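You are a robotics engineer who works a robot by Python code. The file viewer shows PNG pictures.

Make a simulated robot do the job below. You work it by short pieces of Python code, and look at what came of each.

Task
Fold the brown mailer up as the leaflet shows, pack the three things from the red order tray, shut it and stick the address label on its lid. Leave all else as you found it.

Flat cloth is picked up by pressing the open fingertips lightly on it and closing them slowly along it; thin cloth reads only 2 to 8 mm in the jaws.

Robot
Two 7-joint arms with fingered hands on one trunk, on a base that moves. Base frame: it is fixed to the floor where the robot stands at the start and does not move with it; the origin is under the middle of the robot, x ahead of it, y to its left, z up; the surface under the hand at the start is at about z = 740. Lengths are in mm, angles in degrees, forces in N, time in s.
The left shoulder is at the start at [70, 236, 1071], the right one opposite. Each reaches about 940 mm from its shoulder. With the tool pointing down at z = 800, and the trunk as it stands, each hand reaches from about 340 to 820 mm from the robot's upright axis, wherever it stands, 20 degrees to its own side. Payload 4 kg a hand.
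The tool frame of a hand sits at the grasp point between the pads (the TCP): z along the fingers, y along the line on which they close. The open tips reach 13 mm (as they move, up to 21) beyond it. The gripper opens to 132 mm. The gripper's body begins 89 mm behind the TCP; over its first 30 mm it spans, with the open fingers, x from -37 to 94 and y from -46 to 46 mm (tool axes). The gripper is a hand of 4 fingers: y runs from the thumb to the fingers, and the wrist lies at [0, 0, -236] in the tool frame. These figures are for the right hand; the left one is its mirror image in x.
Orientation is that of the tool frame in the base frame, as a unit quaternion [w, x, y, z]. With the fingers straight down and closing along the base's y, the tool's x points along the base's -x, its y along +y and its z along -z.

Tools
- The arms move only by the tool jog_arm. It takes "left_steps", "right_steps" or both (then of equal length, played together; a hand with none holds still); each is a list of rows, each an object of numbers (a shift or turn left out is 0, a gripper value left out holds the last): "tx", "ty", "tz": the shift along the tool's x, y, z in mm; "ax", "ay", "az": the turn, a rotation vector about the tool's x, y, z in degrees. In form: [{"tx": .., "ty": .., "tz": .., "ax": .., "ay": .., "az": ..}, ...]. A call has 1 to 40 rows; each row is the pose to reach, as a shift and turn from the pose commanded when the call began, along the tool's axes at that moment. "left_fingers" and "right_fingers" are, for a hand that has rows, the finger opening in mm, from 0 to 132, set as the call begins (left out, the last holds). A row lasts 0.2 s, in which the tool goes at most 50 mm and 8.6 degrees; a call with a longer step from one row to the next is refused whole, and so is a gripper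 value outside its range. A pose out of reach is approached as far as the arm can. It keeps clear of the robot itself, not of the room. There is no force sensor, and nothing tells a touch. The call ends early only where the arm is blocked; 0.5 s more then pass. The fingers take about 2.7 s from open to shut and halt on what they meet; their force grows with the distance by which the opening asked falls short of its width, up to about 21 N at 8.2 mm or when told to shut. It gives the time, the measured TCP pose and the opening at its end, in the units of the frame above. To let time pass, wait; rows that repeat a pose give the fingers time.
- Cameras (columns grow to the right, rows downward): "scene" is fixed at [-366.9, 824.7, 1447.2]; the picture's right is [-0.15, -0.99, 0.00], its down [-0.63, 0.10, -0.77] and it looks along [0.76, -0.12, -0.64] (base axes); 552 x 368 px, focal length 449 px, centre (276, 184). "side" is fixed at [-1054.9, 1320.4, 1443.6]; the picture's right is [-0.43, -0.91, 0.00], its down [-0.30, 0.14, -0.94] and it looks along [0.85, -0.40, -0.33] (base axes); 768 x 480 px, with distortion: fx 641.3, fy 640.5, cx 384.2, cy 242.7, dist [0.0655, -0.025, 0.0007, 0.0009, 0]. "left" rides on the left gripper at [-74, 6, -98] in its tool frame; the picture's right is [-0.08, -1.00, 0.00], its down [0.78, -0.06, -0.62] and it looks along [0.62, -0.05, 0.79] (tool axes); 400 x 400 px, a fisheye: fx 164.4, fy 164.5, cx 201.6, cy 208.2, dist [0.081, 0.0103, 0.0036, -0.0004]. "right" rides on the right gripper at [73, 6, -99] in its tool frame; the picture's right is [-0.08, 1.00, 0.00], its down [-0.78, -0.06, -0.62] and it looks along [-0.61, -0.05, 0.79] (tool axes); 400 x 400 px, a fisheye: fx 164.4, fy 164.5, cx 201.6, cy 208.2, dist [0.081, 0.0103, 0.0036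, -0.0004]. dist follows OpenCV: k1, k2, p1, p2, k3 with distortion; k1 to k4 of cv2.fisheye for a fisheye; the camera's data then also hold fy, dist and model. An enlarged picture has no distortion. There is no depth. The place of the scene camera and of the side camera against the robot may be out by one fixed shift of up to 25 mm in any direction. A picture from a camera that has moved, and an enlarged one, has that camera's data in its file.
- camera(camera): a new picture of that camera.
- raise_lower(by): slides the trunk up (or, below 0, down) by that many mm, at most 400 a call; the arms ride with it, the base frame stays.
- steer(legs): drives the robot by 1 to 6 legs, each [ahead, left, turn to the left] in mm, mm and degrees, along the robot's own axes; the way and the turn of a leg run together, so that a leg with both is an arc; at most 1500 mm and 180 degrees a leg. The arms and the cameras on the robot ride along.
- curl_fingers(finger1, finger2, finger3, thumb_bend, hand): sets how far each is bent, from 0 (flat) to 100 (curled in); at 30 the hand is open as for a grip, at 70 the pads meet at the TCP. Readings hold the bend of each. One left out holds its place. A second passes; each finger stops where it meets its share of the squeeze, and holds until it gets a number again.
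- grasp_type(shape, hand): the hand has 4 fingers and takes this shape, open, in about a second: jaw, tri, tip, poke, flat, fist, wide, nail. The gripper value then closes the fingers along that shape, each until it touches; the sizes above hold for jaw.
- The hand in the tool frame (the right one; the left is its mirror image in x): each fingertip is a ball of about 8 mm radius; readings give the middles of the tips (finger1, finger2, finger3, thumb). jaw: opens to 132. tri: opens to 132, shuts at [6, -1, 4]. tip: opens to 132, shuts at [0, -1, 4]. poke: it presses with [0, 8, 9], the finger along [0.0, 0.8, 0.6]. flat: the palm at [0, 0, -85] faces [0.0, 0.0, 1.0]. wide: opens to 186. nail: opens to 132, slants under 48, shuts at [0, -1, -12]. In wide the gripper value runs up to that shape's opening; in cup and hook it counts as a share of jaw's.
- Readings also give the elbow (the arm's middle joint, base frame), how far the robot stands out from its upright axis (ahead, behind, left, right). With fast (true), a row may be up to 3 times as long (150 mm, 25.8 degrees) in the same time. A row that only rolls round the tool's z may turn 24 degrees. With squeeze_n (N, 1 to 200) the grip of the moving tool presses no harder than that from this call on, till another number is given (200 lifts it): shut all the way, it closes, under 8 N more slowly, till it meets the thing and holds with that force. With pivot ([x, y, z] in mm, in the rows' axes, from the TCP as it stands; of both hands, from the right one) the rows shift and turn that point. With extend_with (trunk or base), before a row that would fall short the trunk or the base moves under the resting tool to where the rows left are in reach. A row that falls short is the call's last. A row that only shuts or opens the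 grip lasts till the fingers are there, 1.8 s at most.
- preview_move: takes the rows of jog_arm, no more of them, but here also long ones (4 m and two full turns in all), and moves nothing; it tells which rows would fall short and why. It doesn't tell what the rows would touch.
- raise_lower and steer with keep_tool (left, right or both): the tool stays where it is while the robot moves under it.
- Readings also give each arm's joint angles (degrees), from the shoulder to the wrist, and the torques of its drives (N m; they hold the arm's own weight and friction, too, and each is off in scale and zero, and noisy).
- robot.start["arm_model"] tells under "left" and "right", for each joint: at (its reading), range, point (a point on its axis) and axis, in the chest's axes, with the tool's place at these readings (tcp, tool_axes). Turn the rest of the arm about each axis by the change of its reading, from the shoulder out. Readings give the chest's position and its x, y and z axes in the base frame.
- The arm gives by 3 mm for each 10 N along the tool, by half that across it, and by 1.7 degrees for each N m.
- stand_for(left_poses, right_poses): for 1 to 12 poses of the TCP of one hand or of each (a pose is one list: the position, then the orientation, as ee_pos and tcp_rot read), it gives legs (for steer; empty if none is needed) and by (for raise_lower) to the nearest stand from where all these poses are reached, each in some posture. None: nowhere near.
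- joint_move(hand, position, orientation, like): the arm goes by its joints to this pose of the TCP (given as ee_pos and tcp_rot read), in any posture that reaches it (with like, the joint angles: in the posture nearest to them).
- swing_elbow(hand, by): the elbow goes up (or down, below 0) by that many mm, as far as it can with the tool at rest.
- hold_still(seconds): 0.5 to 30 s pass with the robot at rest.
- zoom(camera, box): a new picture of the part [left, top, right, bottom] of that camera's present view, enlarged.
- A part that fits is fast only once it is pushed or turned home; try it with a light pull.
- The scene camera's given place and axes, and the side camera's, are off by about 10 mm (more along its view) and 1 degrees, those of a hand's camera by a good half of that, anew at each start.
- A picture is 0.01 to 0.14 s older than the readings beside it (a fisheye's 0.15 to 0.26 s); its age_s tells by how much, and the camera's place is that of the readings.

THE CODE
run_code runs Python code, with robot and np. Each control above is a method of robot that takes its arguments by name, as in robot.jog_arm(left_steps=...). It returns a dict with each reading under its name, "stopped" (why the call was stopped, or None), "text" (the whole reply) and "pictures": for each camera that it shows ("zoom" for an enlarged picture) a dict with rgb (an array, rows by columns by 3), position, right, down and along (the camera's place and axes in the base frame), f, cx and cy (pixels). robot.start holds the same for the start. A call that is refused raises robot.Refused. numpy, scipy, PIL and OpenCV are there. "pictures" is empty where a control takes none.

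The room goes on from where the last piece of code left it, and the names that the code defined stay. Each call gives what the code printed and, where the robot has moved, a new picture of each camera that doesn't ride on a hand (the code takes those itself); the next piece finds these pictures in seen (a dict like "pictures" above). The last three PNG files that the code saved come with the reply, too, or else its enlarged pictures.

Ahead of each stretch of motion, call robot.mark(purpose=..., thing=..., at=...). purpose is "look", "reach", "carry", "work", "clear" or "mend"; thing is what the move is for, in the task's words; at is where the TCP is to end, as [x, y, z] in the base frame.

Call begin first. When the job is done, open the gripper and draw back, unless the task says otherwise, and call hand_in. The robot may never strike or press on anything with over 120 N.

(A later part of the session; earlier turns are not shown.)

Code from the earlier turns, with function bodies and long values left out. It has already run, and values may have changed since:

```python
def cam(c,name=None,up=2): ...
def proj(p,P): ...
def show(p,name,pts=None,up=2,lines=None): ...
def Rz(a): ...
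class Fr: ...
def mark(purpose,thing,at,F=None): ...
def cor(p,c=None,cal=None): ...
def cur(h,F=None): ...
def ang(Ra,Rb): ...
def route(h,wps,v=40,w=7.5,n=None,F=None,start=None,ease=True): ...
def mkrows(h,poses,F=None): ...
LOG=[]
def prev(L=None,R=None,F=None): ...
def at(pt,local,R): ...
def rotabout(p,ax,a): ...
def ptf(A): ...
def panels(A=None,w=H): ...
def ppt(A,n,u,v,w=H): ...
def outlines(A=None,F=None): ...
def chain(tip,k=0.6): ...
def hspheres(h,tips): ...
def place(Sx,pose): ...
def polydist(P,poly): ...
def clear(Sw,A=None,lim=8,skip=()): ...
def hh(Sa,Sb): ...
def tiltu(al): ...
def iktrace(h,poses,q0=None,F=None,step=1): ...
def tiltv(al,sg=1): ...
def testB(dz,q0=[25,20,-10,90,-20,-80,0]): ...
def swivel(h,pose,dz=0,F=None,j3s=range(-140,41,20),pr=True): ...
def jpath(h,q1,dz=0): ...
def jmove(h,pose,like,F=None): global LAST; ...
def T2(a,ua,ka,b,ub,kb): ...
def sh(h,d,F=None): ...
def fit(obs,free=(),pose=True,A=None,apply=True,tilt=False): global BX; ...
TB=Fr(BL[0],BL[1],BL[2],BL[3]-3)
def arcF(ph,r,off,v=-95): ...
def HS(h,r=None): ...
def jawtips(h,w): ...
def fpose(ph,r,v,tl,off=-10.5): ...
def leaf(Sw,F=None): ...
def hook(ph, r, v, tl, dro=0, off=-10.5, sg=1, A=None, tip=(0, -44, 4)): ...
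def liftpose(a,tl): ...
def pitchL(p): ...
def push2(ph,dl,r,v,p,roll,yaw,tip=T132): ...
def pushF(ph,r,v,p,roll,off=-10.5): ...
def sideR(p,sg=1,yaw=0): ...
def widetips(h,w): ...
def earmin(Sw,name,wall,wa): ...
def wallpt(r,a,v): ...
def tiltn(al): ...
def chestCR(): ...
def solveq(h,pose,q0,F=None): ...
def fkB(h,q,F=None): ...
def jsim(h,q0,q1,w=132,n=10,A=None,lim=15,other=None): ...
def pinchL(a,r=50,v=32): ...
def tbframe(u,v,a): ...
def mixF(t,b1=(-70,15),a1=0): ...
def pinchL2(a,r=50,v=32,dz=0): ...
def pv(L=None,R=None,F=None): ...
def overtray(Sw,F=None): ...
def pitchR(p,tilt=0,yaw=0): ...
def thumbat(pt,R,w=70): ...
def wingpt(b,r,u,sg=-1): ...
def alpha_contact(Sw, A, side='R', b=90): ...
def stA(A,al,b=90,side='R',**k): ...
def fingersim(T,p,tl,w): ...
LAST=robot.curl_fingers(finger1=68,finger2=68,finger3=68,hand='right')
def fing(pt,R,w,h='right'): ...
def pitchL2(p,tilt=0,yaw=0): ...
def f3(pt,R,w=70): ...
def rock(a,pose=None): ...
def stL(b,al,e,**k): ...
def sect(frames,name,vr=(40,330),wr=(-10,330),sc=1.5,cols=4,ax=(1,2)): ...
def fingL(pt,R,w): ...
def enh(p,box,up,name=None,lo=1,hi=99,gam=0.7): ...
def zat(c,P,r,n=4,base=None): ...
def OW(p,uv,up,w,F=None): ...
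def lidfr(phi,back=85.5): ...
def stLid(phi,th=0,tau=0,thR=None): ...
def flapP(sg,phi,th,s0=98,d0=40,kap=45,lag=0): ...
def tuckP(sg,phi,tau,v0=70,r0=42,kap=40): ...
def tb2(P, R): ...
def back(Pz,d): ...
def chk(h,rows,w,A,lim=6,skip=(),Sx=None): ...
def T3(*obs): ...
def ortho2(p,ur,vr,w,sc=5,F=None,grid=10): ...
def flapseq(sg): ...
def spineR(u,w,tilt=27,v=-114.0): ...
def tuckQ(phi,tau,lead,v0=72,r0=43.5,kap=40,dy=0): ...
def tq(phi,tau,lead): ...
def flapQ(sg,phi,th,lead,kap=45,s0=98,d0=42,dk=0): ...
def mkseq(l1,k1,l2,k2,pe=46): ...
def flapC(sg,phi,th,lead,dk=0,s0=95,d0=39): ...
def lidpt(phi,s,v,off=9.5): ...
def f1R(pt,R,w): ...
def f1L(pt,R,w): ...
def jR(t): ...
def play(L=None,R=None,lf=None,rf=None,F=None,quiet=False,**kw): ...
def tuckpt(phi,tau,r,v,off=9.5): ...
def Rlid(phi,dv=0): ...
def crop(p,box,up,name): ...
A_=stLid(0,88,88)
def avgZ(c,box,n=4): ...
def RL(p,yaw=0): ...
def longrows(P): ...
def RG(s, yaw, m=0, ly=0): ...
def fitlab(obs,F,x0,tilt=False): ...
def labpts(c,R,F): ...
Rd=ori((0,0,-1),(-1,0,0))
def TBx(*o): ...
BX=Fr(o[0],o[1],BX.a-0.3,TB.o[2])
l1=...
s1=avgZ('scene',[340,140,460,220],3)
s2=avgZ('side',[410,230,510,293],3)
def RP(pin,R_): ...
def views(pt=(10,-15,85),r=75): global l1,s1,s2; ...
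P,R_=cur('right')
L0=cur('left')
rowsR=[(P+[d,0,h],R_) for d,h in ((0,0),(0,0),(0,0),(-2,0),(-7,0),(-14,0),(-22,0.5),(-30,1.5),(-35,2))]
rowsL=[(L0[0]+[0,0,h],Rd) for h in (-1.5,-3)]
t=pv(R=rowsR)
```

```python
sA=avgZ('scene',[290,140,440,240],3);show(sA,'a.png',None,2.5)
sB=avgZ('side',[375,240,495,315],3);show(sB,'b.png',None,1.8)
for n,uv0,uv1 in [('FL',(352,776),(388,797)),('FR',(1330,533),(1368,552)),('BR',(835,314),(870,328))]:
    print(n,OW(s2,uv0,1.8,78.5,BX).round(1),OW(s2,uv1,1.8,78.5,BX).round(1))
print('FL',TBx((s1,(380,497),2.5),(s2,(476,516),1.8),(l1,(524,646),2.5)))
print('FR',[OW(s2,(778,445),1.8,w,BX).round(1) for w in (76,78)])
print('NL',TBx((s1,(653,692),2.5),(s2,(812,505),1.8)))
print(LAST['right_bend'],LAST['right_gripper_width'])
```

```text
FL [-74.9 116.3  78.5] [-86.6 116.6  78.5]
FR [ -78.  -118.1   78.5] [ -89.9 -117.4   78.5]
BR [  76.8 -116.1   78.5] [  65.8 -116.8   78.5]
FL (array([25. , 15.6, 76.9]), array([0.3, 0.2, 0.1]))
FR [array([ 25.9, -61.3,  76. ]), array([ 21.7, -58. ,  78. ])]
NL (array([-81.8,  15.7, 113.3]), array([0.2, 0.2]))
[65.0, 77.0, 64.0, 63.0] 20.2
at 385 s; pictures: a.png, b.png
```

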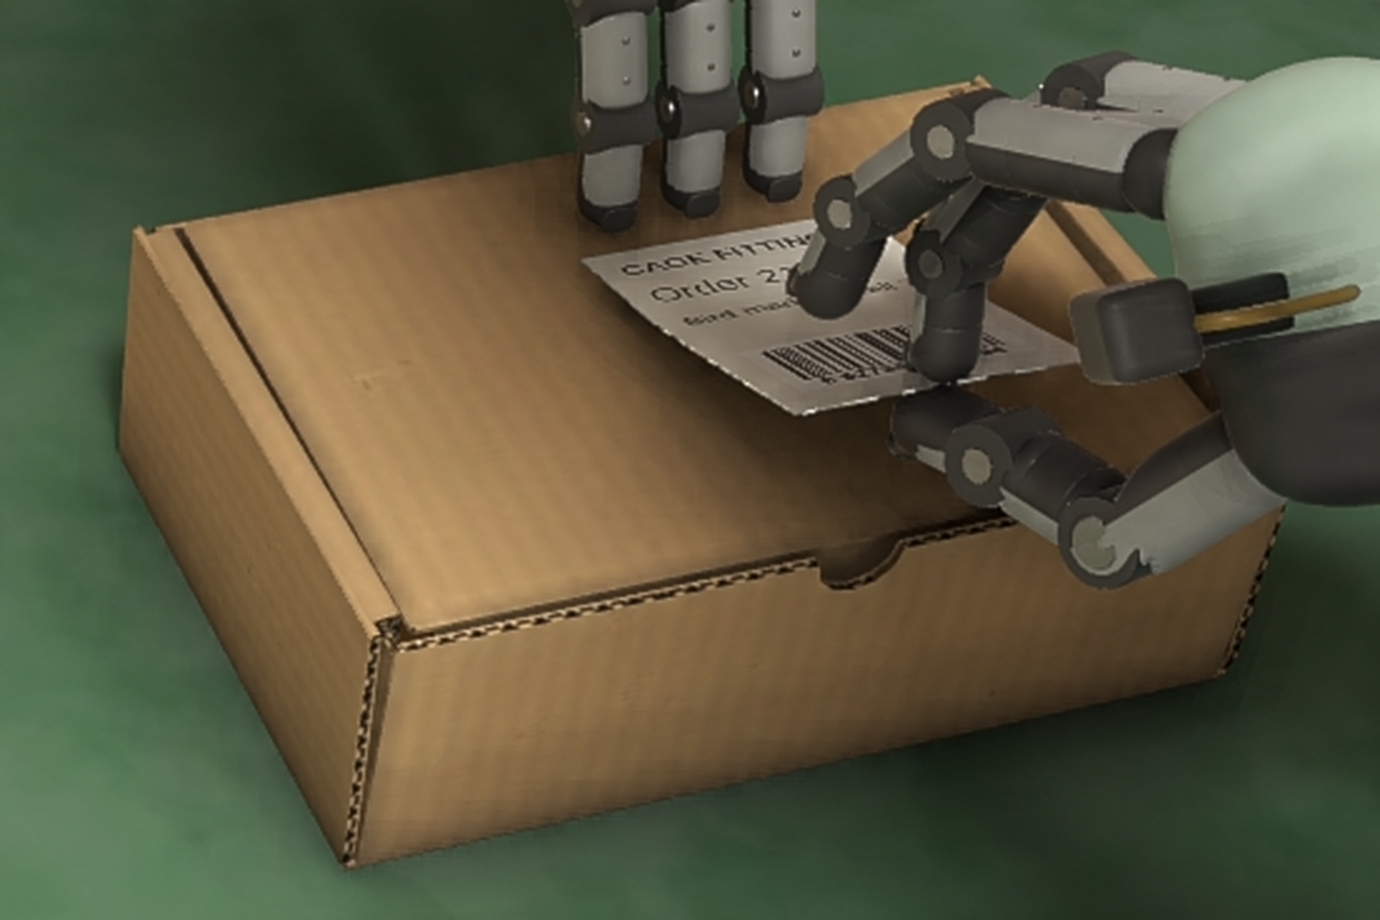

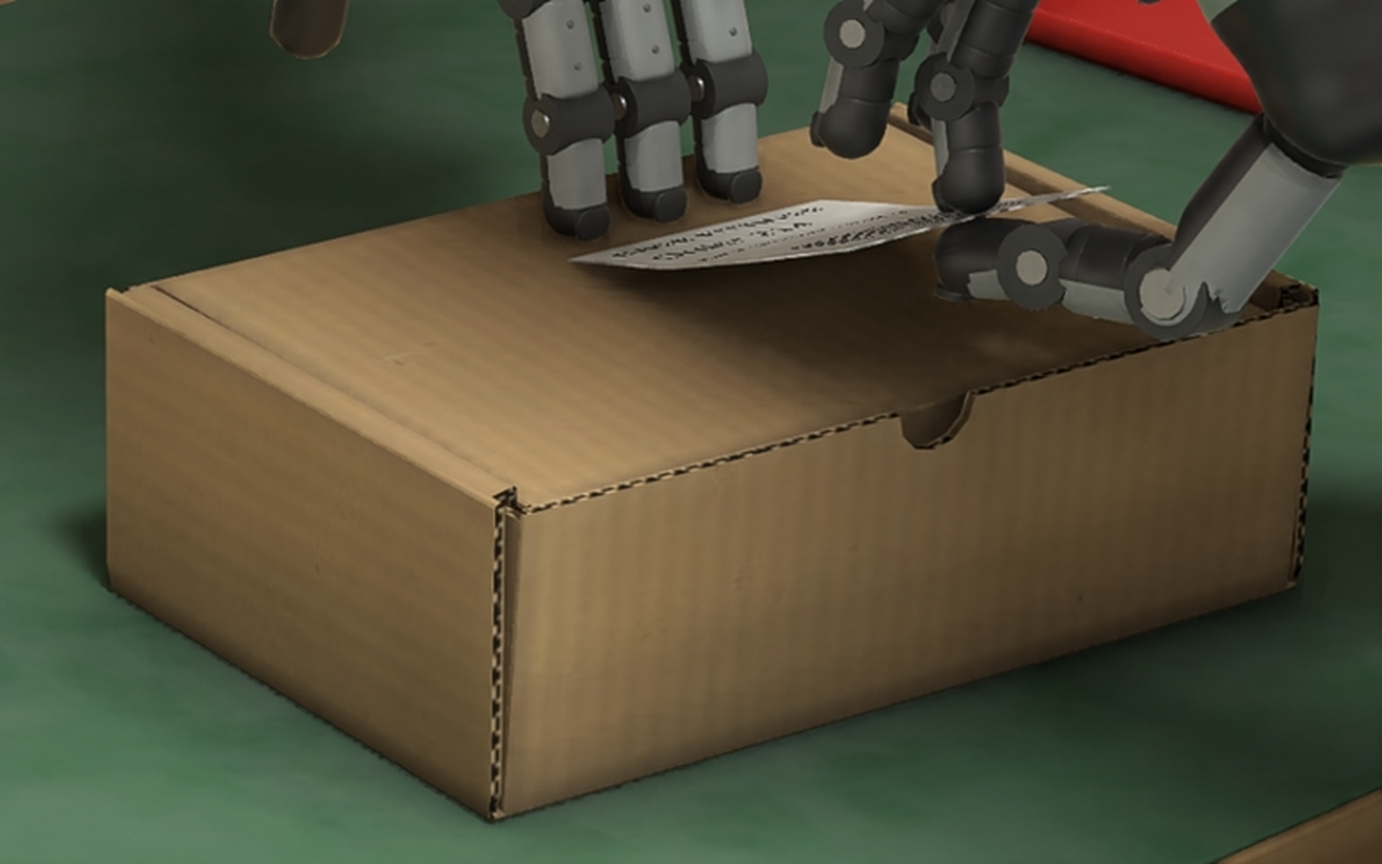

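```python
o=BX.w((-11.5,0,0));BX=Fr(o[0],o[1],BX.a,TB.o[2])
P,R_=cur('right');L0=cur('left');print(P,L0[0])
d=np.array([23.5,1.5,-1.5])
rowsR=[(P+d*f+[0,0,h],R_) for f,h in ((0,0),(.05,1.5),(.25,3.5),(.55,4),(.8,3),(.95,1),(1,0))]
rowsL=[(np.array([u,-21.0,w]),Rd) for u,w in ((L0[0][0]-1,91),(124,102),(121,109),(118,111),(116,111),(114.5,109),(114,105),(114,100),(114,95),(114,91),(114,87),(114,84),(114,82.5),(114,82.5),(114,82.5))]
t=pv(L=rowsL,R=rowsR+[rowsR[-1]]*(len(rowsL)-len(rowsR)));print(t)
if 'every row' in t:
    mark('mend','address label',rowsR[-1][0])
    play(L=rowsL,R=rowsR);print(LAST['left_fingertips'],LAST['right_fingertips'],LAST['left_joint torques']);views()
```

```text
[-58.79 -21.85 119.71] [127.  -21.   82.5]
every row is in reach
left tcp [114.8 -21.9  85.9] err [ 0.8 -0.9  3.4] [-0.1  0.8 -0.2] w 132.3 q [  93   10 -114   66  -70   12  -42] elb [-112.  128.  492.]
   tips [[40.4, 1.5, 81.9], [39.3, -22.0, 81.5], [40.1, -45.0, 81.4], [191.2, -22.3, 81.0]]
right tcp [-37.3 -17.1 118.8] err [-2.   3.3  0.6] [ 0. -0.  0.] w 18.2 q [  0  -6 -63 113  66 -51 -19] elb [-372. -362.  144.]
   tips [[-31.4, 7.0, 133.2], [-43.6, -19.6, 117.7], [-14.8, -35.0, 125.4], [-48.3, -17.3, 100.3]]
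[[-23.2, 74.4, 5.1], [0.3, 75.5, 5.5], [23.3, 74.6, 5.7], [0.1, -76.4, 3.9]] [[23.0, 16.3, 4.9], [-0.4, -5.0, -4.8], [-22.8, 18.0, 4.9], [-0.2, -21.3, 3.2]] [27.4, -0.73, 3.59, -1.86, -0.09, 0.05, -0.02]
at 389 s; pictures: scene, side, a.png, b.png, c.png
```

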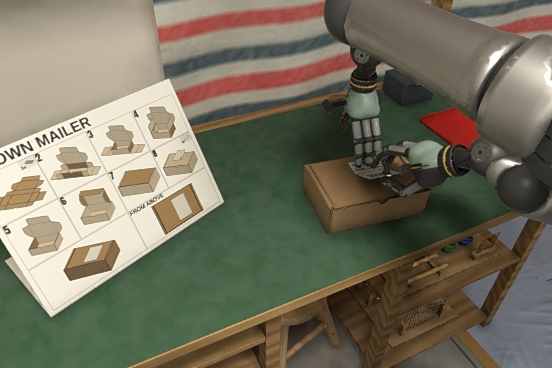

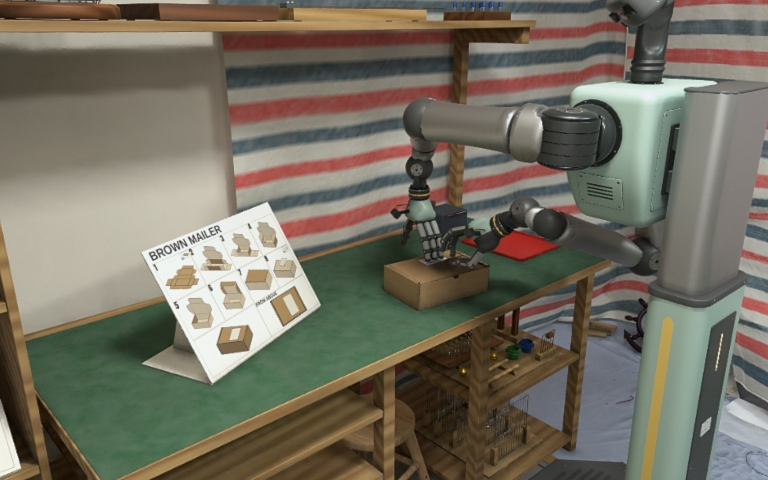

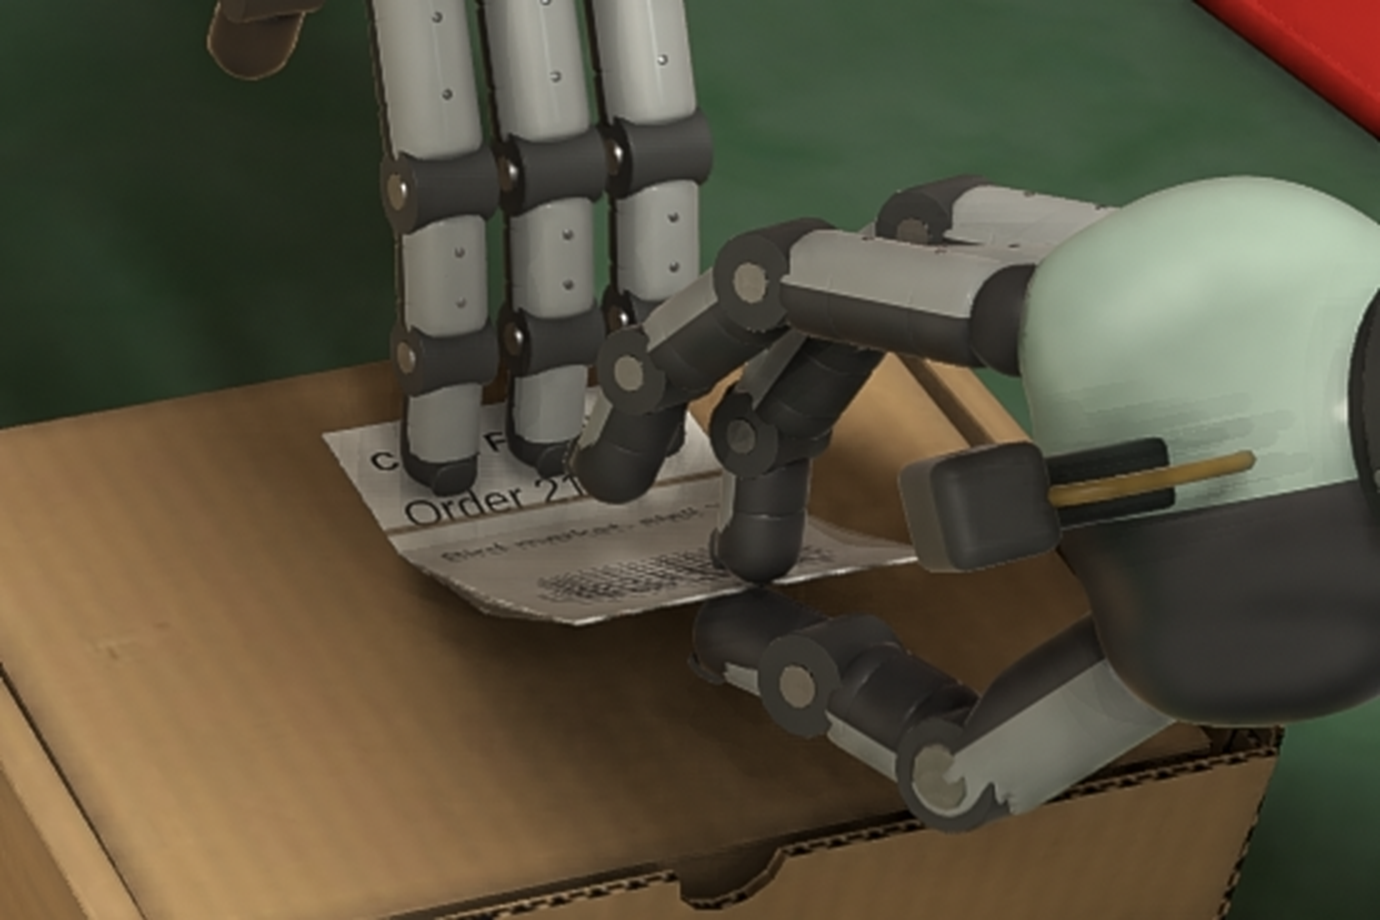

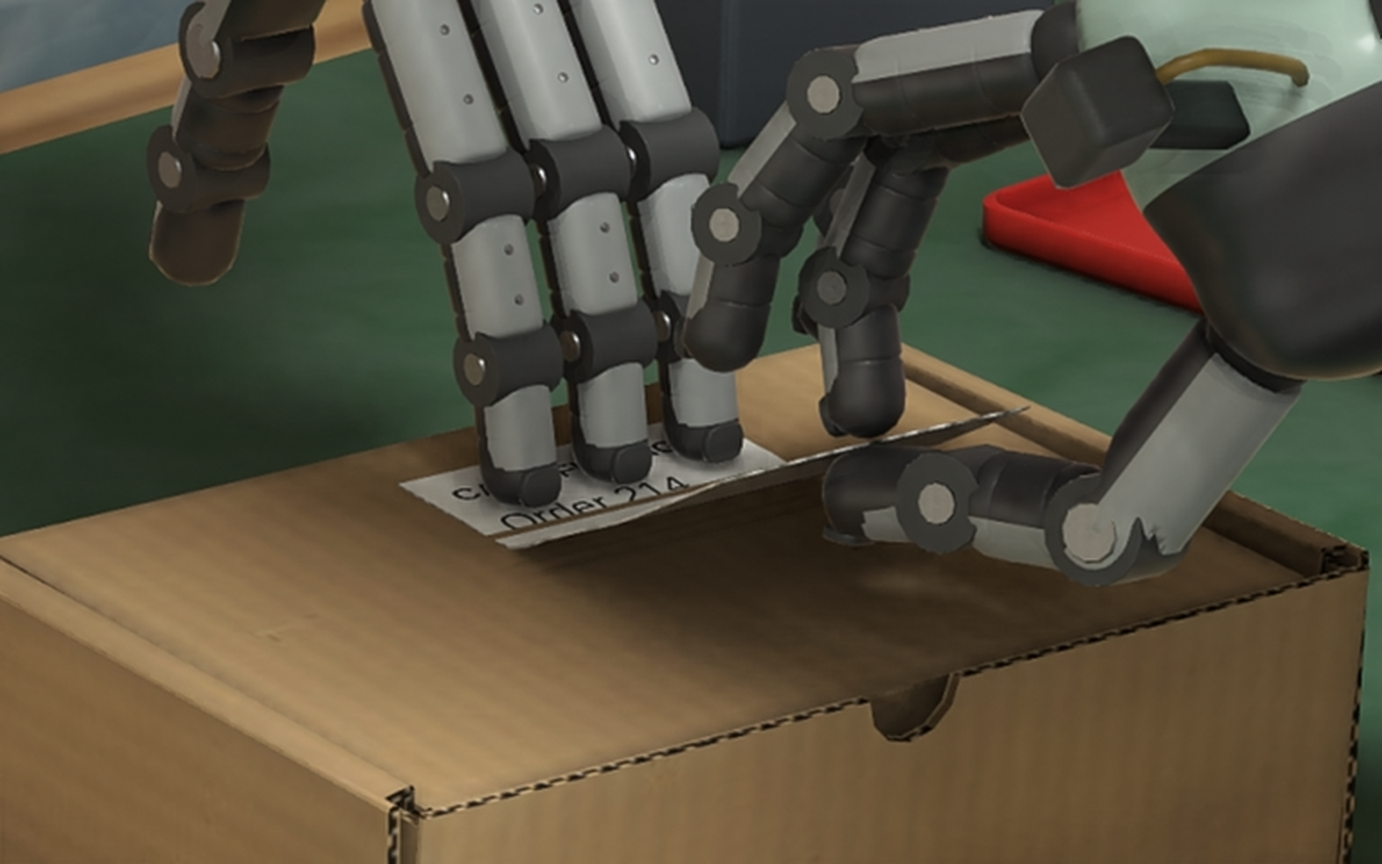

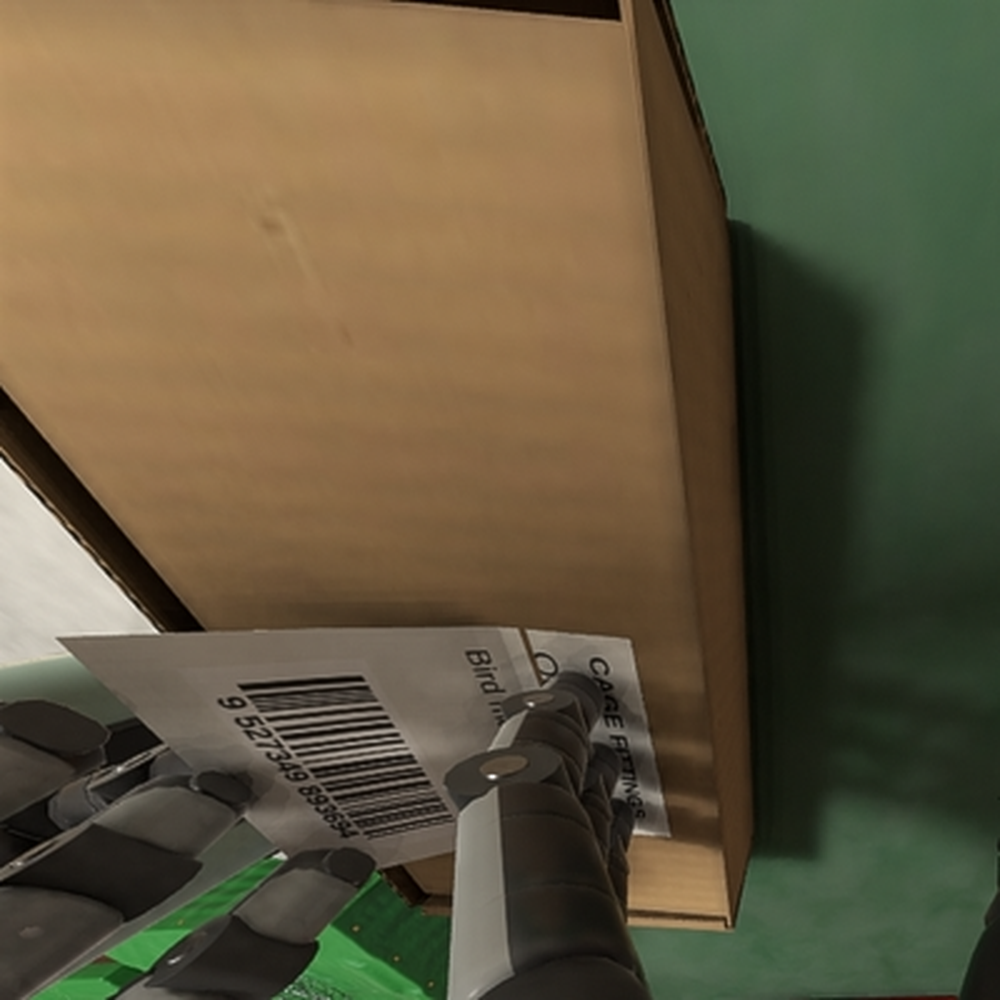

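```python
print('FL',TBx((s1,(322,434),2.5),(s2,(399,484),1.8),(l1,(630,638),2.5)),'FR',OW(l1,(671,837),2.5,77,BX).round(1))
mark('clear','address label',cur('right')[0]+[-35,0,0])
r=robot.curl_fingers(finger2=61,hand='right');LAST.update({k:v for k,v in r.items() if k!='pictures'})
print(r['right_bend'],r['right_fingertips'],r['right_gripper_width'],r['stopped']);views()
```

```text
FL (array([58.6, 19.1, 77. ]), array([0.4, 0.6, 1. ])) FR [ 59.2 -54.9  77. ]
[65.0, 65.0, 64.0, 63.0] [[23.0, 16.3, 4.9], [-0.6, 17.5, 4.8], [-22.8, 18.0, 4.9], [-0.5, -21.1, 3.0]] 29.4 None
at 390 s; pictures: scene, side, a.png, b.png, c.png
```

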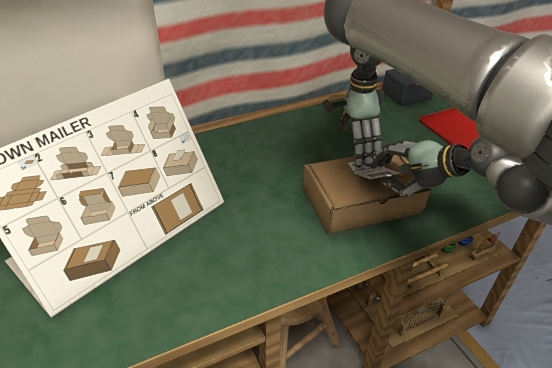

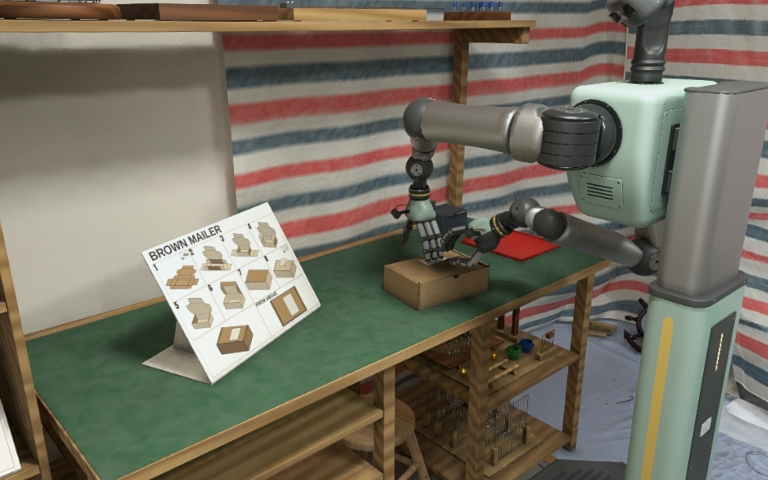

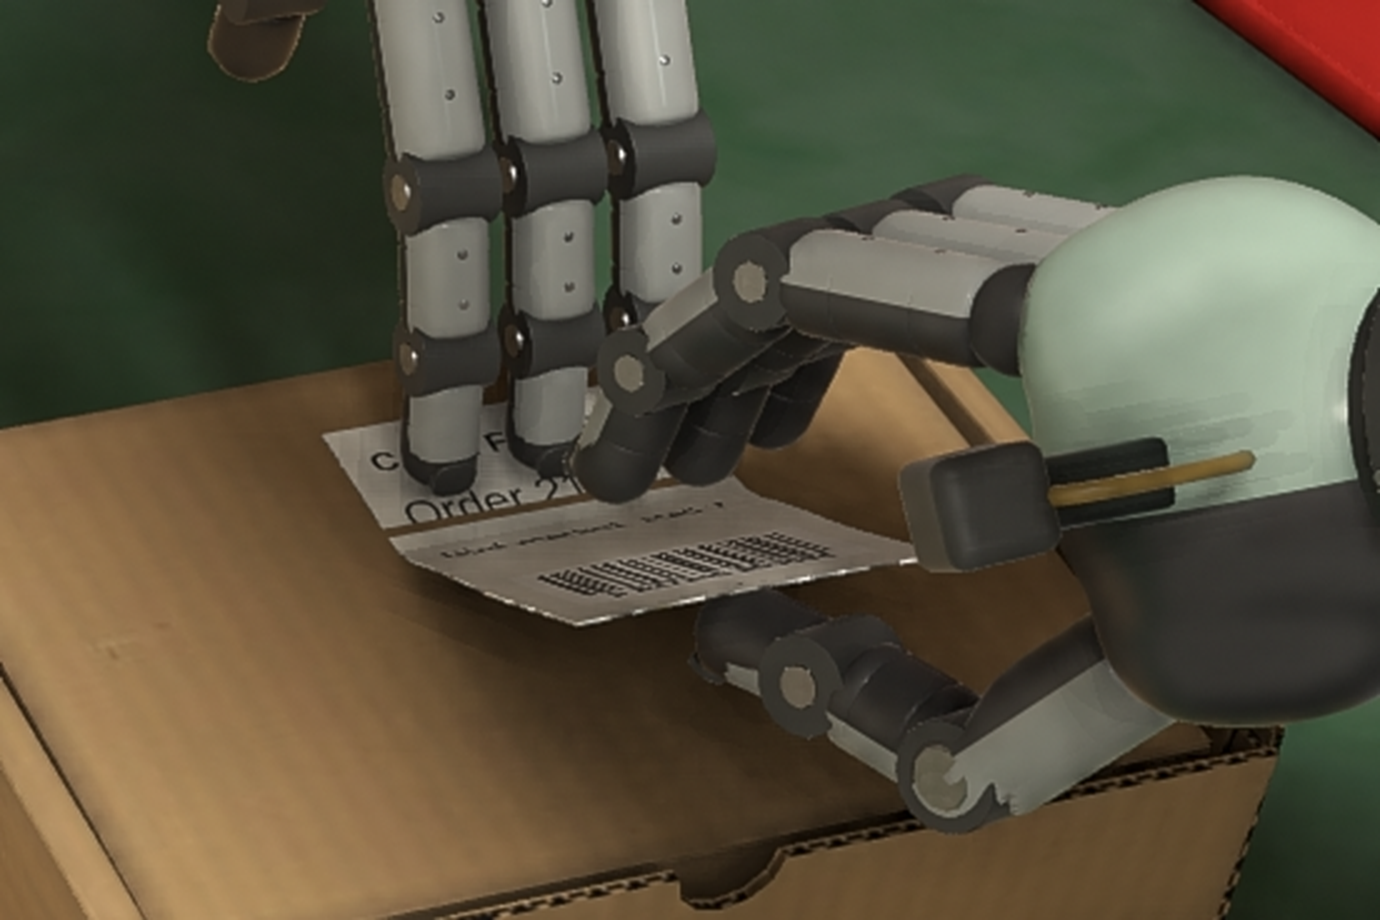

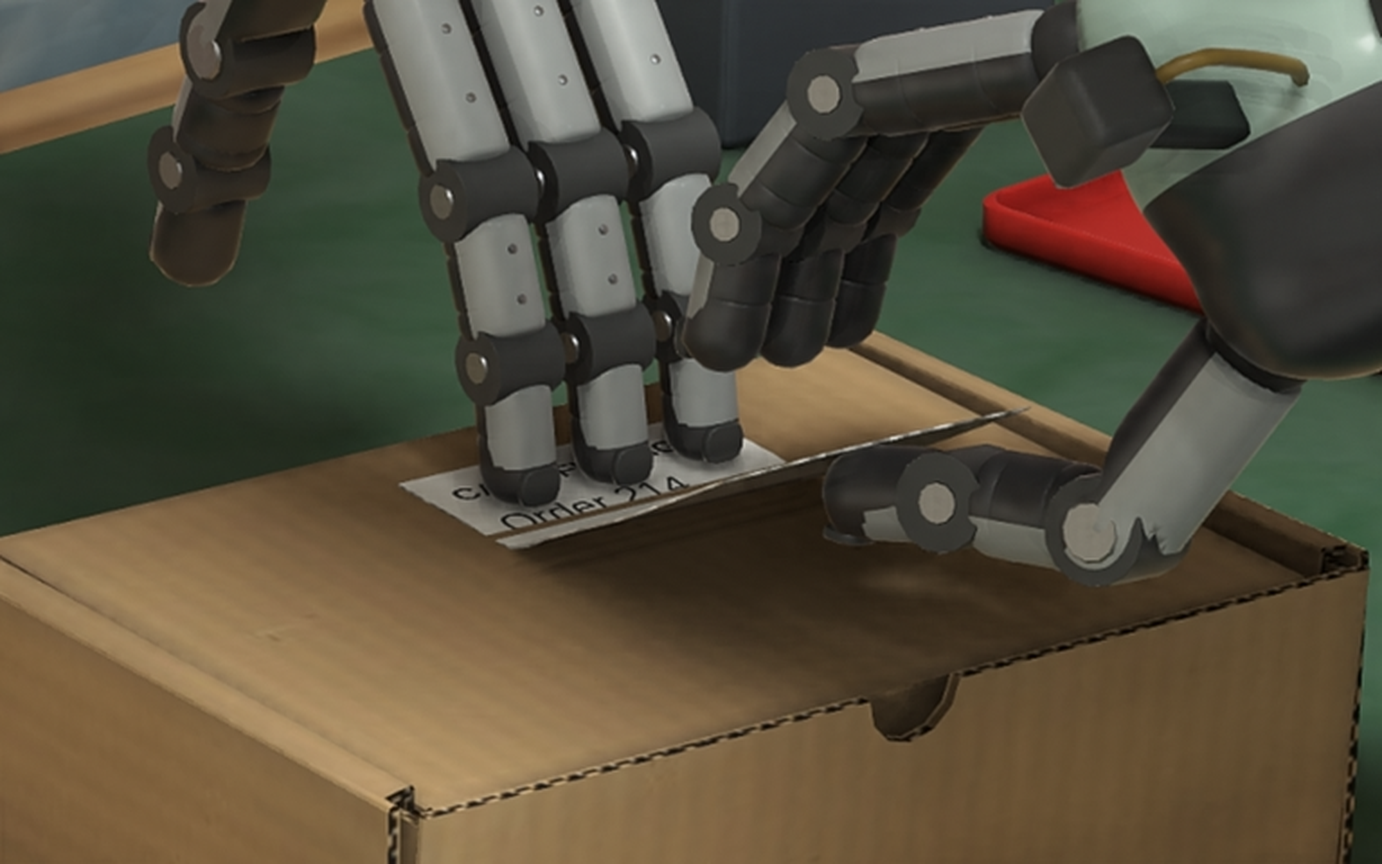

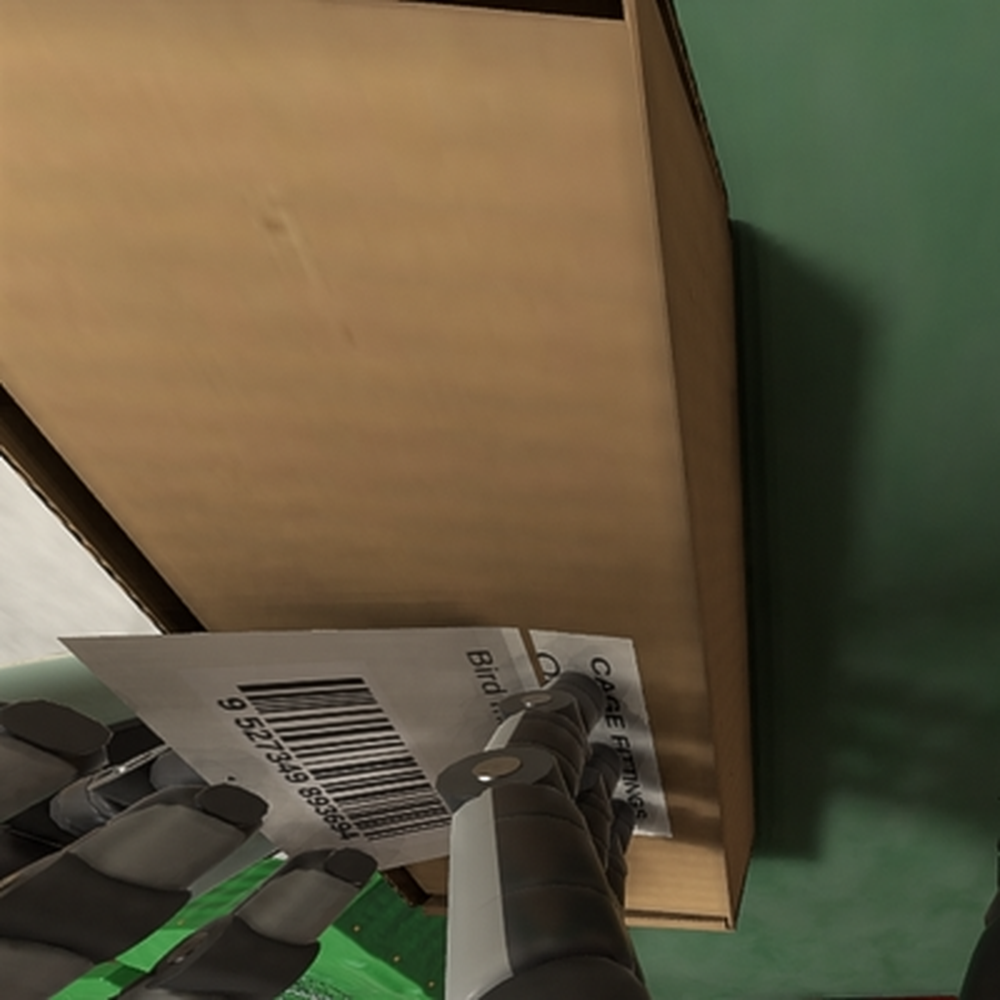

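```python
P,R_=cur('right')
rowsR=[(P+[d,0,h],R_) for d,h in ((-2,-0.5),(-6,-1.5),(-10,-2),(-14,-2))]
play(R=rowsR);print(LAST['left_fingertips'],LAST['right_fingertips'],LAST['left_joint torques']);views()
```

```text
left tcp [112.6 -22.   85.1] err [-1.4 -1.   2.6] [-0.   0.9 -0.2] w 132.8 q [  92   10 -114   66  -70   12  -42] elb [-108.  130.  490.]
   tips [[37.4, 1.4, 81.6], [37.9, -21.6, 81.7], [36.8, -44.7, 82.1], [188.8, -22.0, 81.4]]
right tcp [-49.6 -16.6 115.4] err [-0.3  3.7 -0.8] [ 0.  -0.3 -0.1] w 29.4 q [ -2  -5 -64 113  67 -49 -20] elb [-381. -363.  145.]
   tips [[-43.8, 7.4, 129.8], [-32.1, -12.7, 130.4], [-27.2, -34.6, 122.1], [-59.8, -17.0, 96.7]]
[[-23.2, 75.2, 4.7], [-0.2, 74.6, 4.6], [22.9, 75.7, 4.2], [-0.3, -76.3, 2.6]] [[23.0, 16.3, 4.9], [0.7, 22.8, 5.0], [-22.8, 18.0, 4.9], [-0.7, -21.0, 3.8]] [29.93, -0.36, 3.95, -3.61, 0.76, -0.8, -0.01]
at 391 s; pictures: scene, side, a.png, b.png, c.png
```

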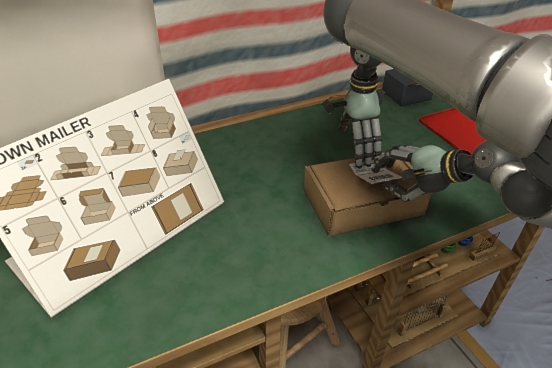

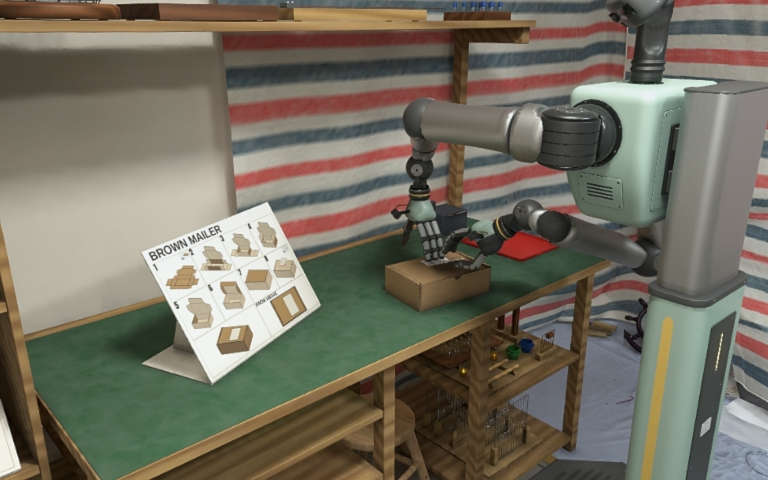

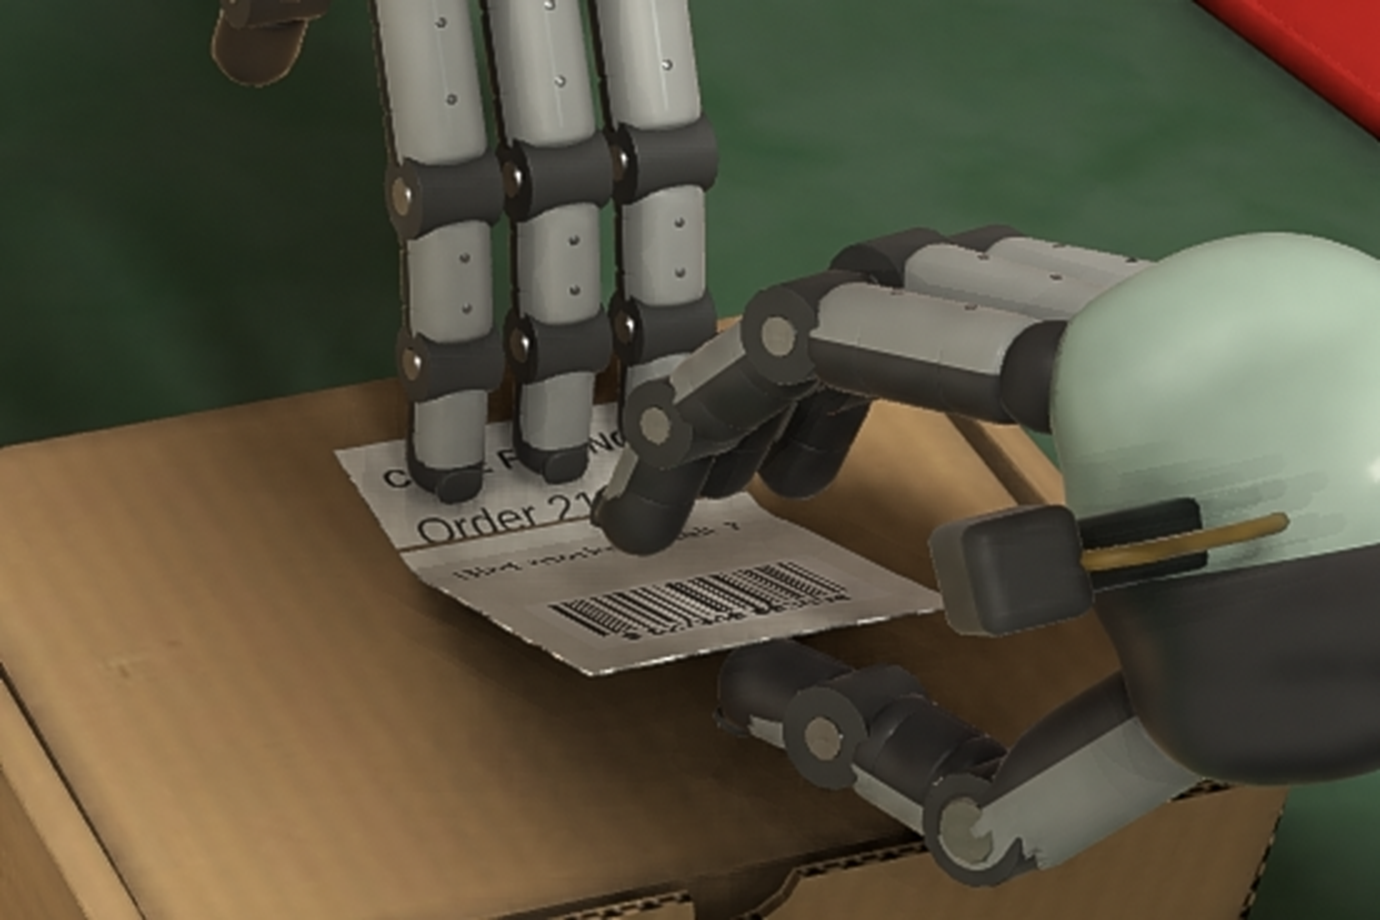

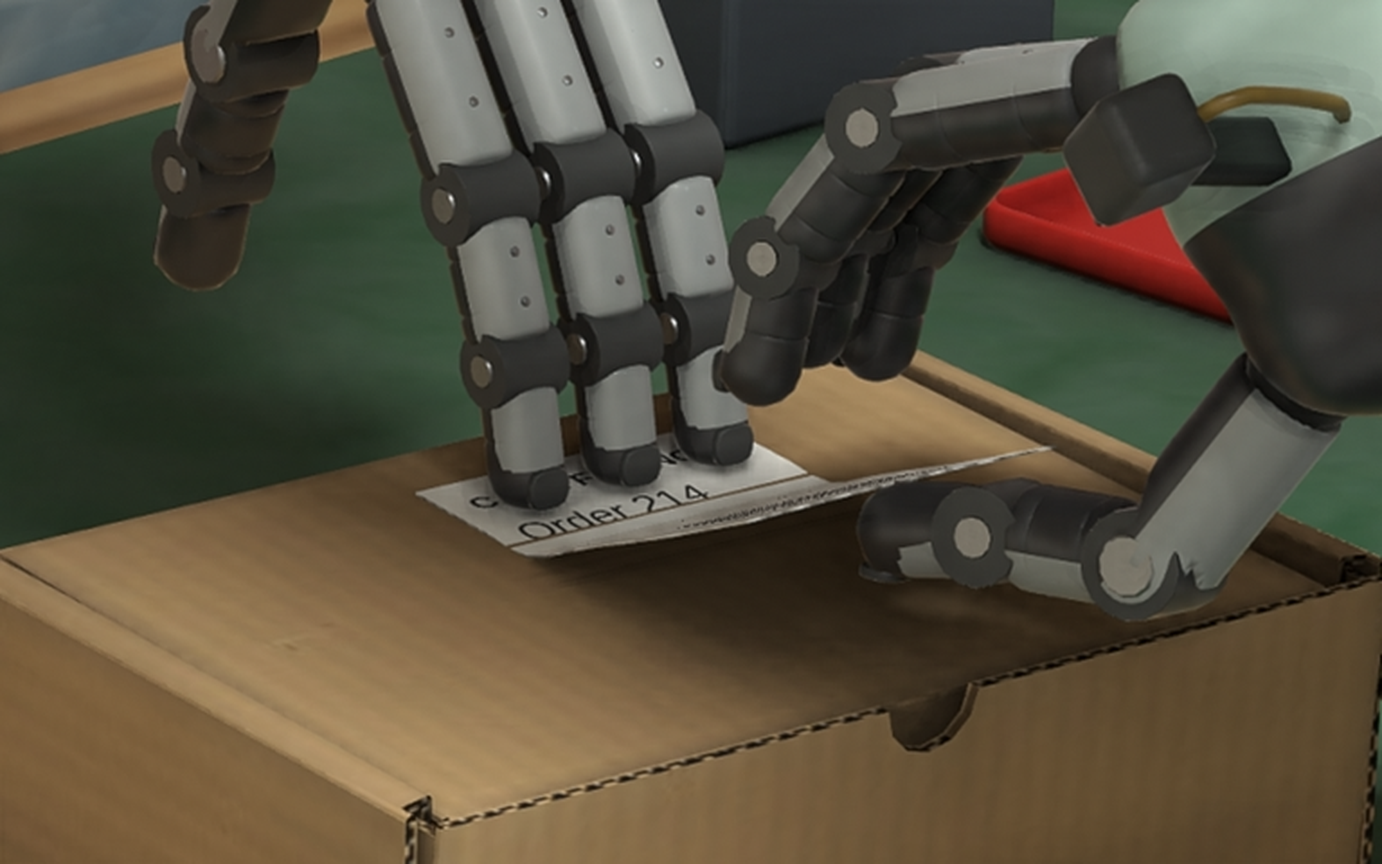

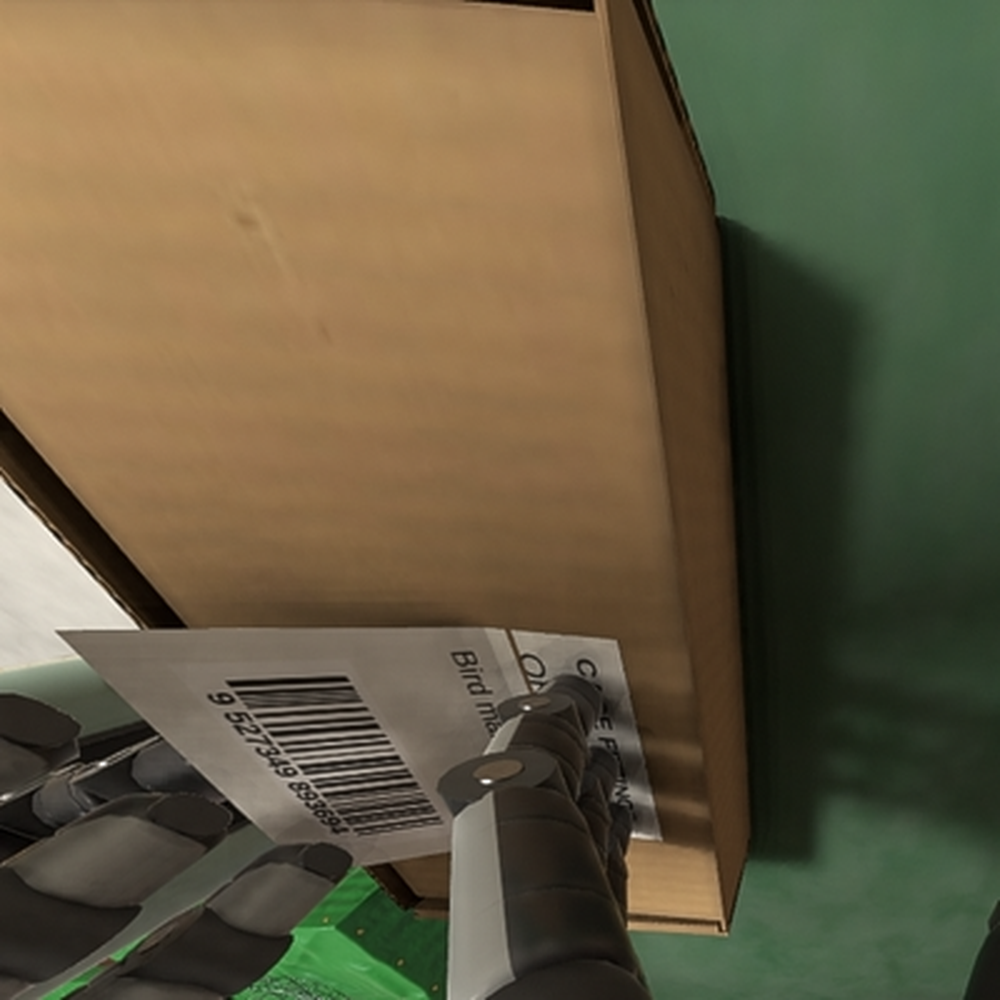

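```python
for n,uv0,uv1 in [('FL',(388,797),(405,806)),('FR',(1368,552),(1385,561)),('BR',(870,328),(887,335))][:1]:
    print(n,OW(s2,uv0,1.8,78.5,BX).round(1),OW(s2,uv1,1.8,78.5,BX).round(1))
print('label FL',TBx((s1,(334,451),2.5),(s2,(415,493),1.8),(l1,(616,640),2.5)))
print('NL',TBx((s1,(590,676),2.5),(l1,(56,631),2.5)),'NR',[OW(s2,(1055,447),1.8,w,BX).round(1) for w in (102,105)])
for i in range(1,len(LOG)):
    for h in ('left','right'):
        a,b=LOG[i-1].get(h+'_gripper_width'),LOG[i].get(h+'_gripper_width');dt=LOG[i]['clock']-LOG[i-1]['clock']
        if a is not None and b is not None and abs(b-a)>25 and abs(b-a)/dt>25: print(i,h,a,b,round(dt,1),round((b-a)/dt,1))
for w in (20,40,60,80,100,120,132):
    J=chain(list(jawtips('right',w)[3])+[False]);d=J[3]-J[2];print(w,round(np.degrees(np.arctan2(d[1],d[2]))),np.round(J,0).tolist())
r1=zat('right',BX.w((-52,-17,104)),45,n=3);show(r1,'a.png',None,2.5)
s3=avgZ('side',[435,248,475,273],4);show(s3,'b.png',None,1.8)
s4=avgZ('scene',[368,163,413,193],4);show(s4,'c.png',None,2.5)
```

```text
FL [-75.1 116.6  78.5] [-80.2 116.4  78.5]
label FL (array([50.7, 20.1, 78.4]), array([0.5, 0.4, 0.2]))
NL (array([-56.3,  19.8, 106.7]), array([0.1, 0.1])) NR [array([-47.6, -62.5, 102. ]), array([-53.7, -57.2, 105. ])]
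20 left 30.9 131.8 3.4 29.7
31 left 143.4 91.5 2.0 -26.0
33 left 58.4 136.0 2.3 33.7
36 left 165.7 123.5 1.3 -32.5
130 left 16.1 131.9 3.0 38.6
20 49 [[0.0, -27.0, -89.0], [0.0, -48.0, -42.0], [0.0, -36.0, -10.0], [0.0, -20.0, 4.0]]
40 43 [[0.0, -27.0, -89.0], [0.0, -53.0, -44.0], [0.0, -45.0, -12.0], [0.0, -30.0, 4.0]]
60 36 [[0.0, -27.0, -89.0], [0.0, -58.0, -47.0], [0.0, -52.0, -14.0], [0.0, -39.0, 4.0]]
80 27 [[0.0, -27.0, -89.0], [0.0, -60.0, -49.0], [0.0, -59.0, -16.0], [0.0, -50.0, 4.0]]
100 16 [[0.0, -27.0, -89.0], [0.0, -62.0, -50.0], [0.0, -65.0, -17.0], [0.0, -60.0, 4.0]]
120 2 [[0.0, -27.0, -89.0], [0.0, -62.0, -50.0], [0.0, -70.0, -18.0], [0.0, -70.0, 4.0]]
132 -9 [[0.0, -27.0, -89.0], [0.0, -60.0, -49.0], [0.0, -72.0, -18.0], [0.0, -75.0, 4.0]]
at 391 s; pictures: a.png, b.png, c.png
```

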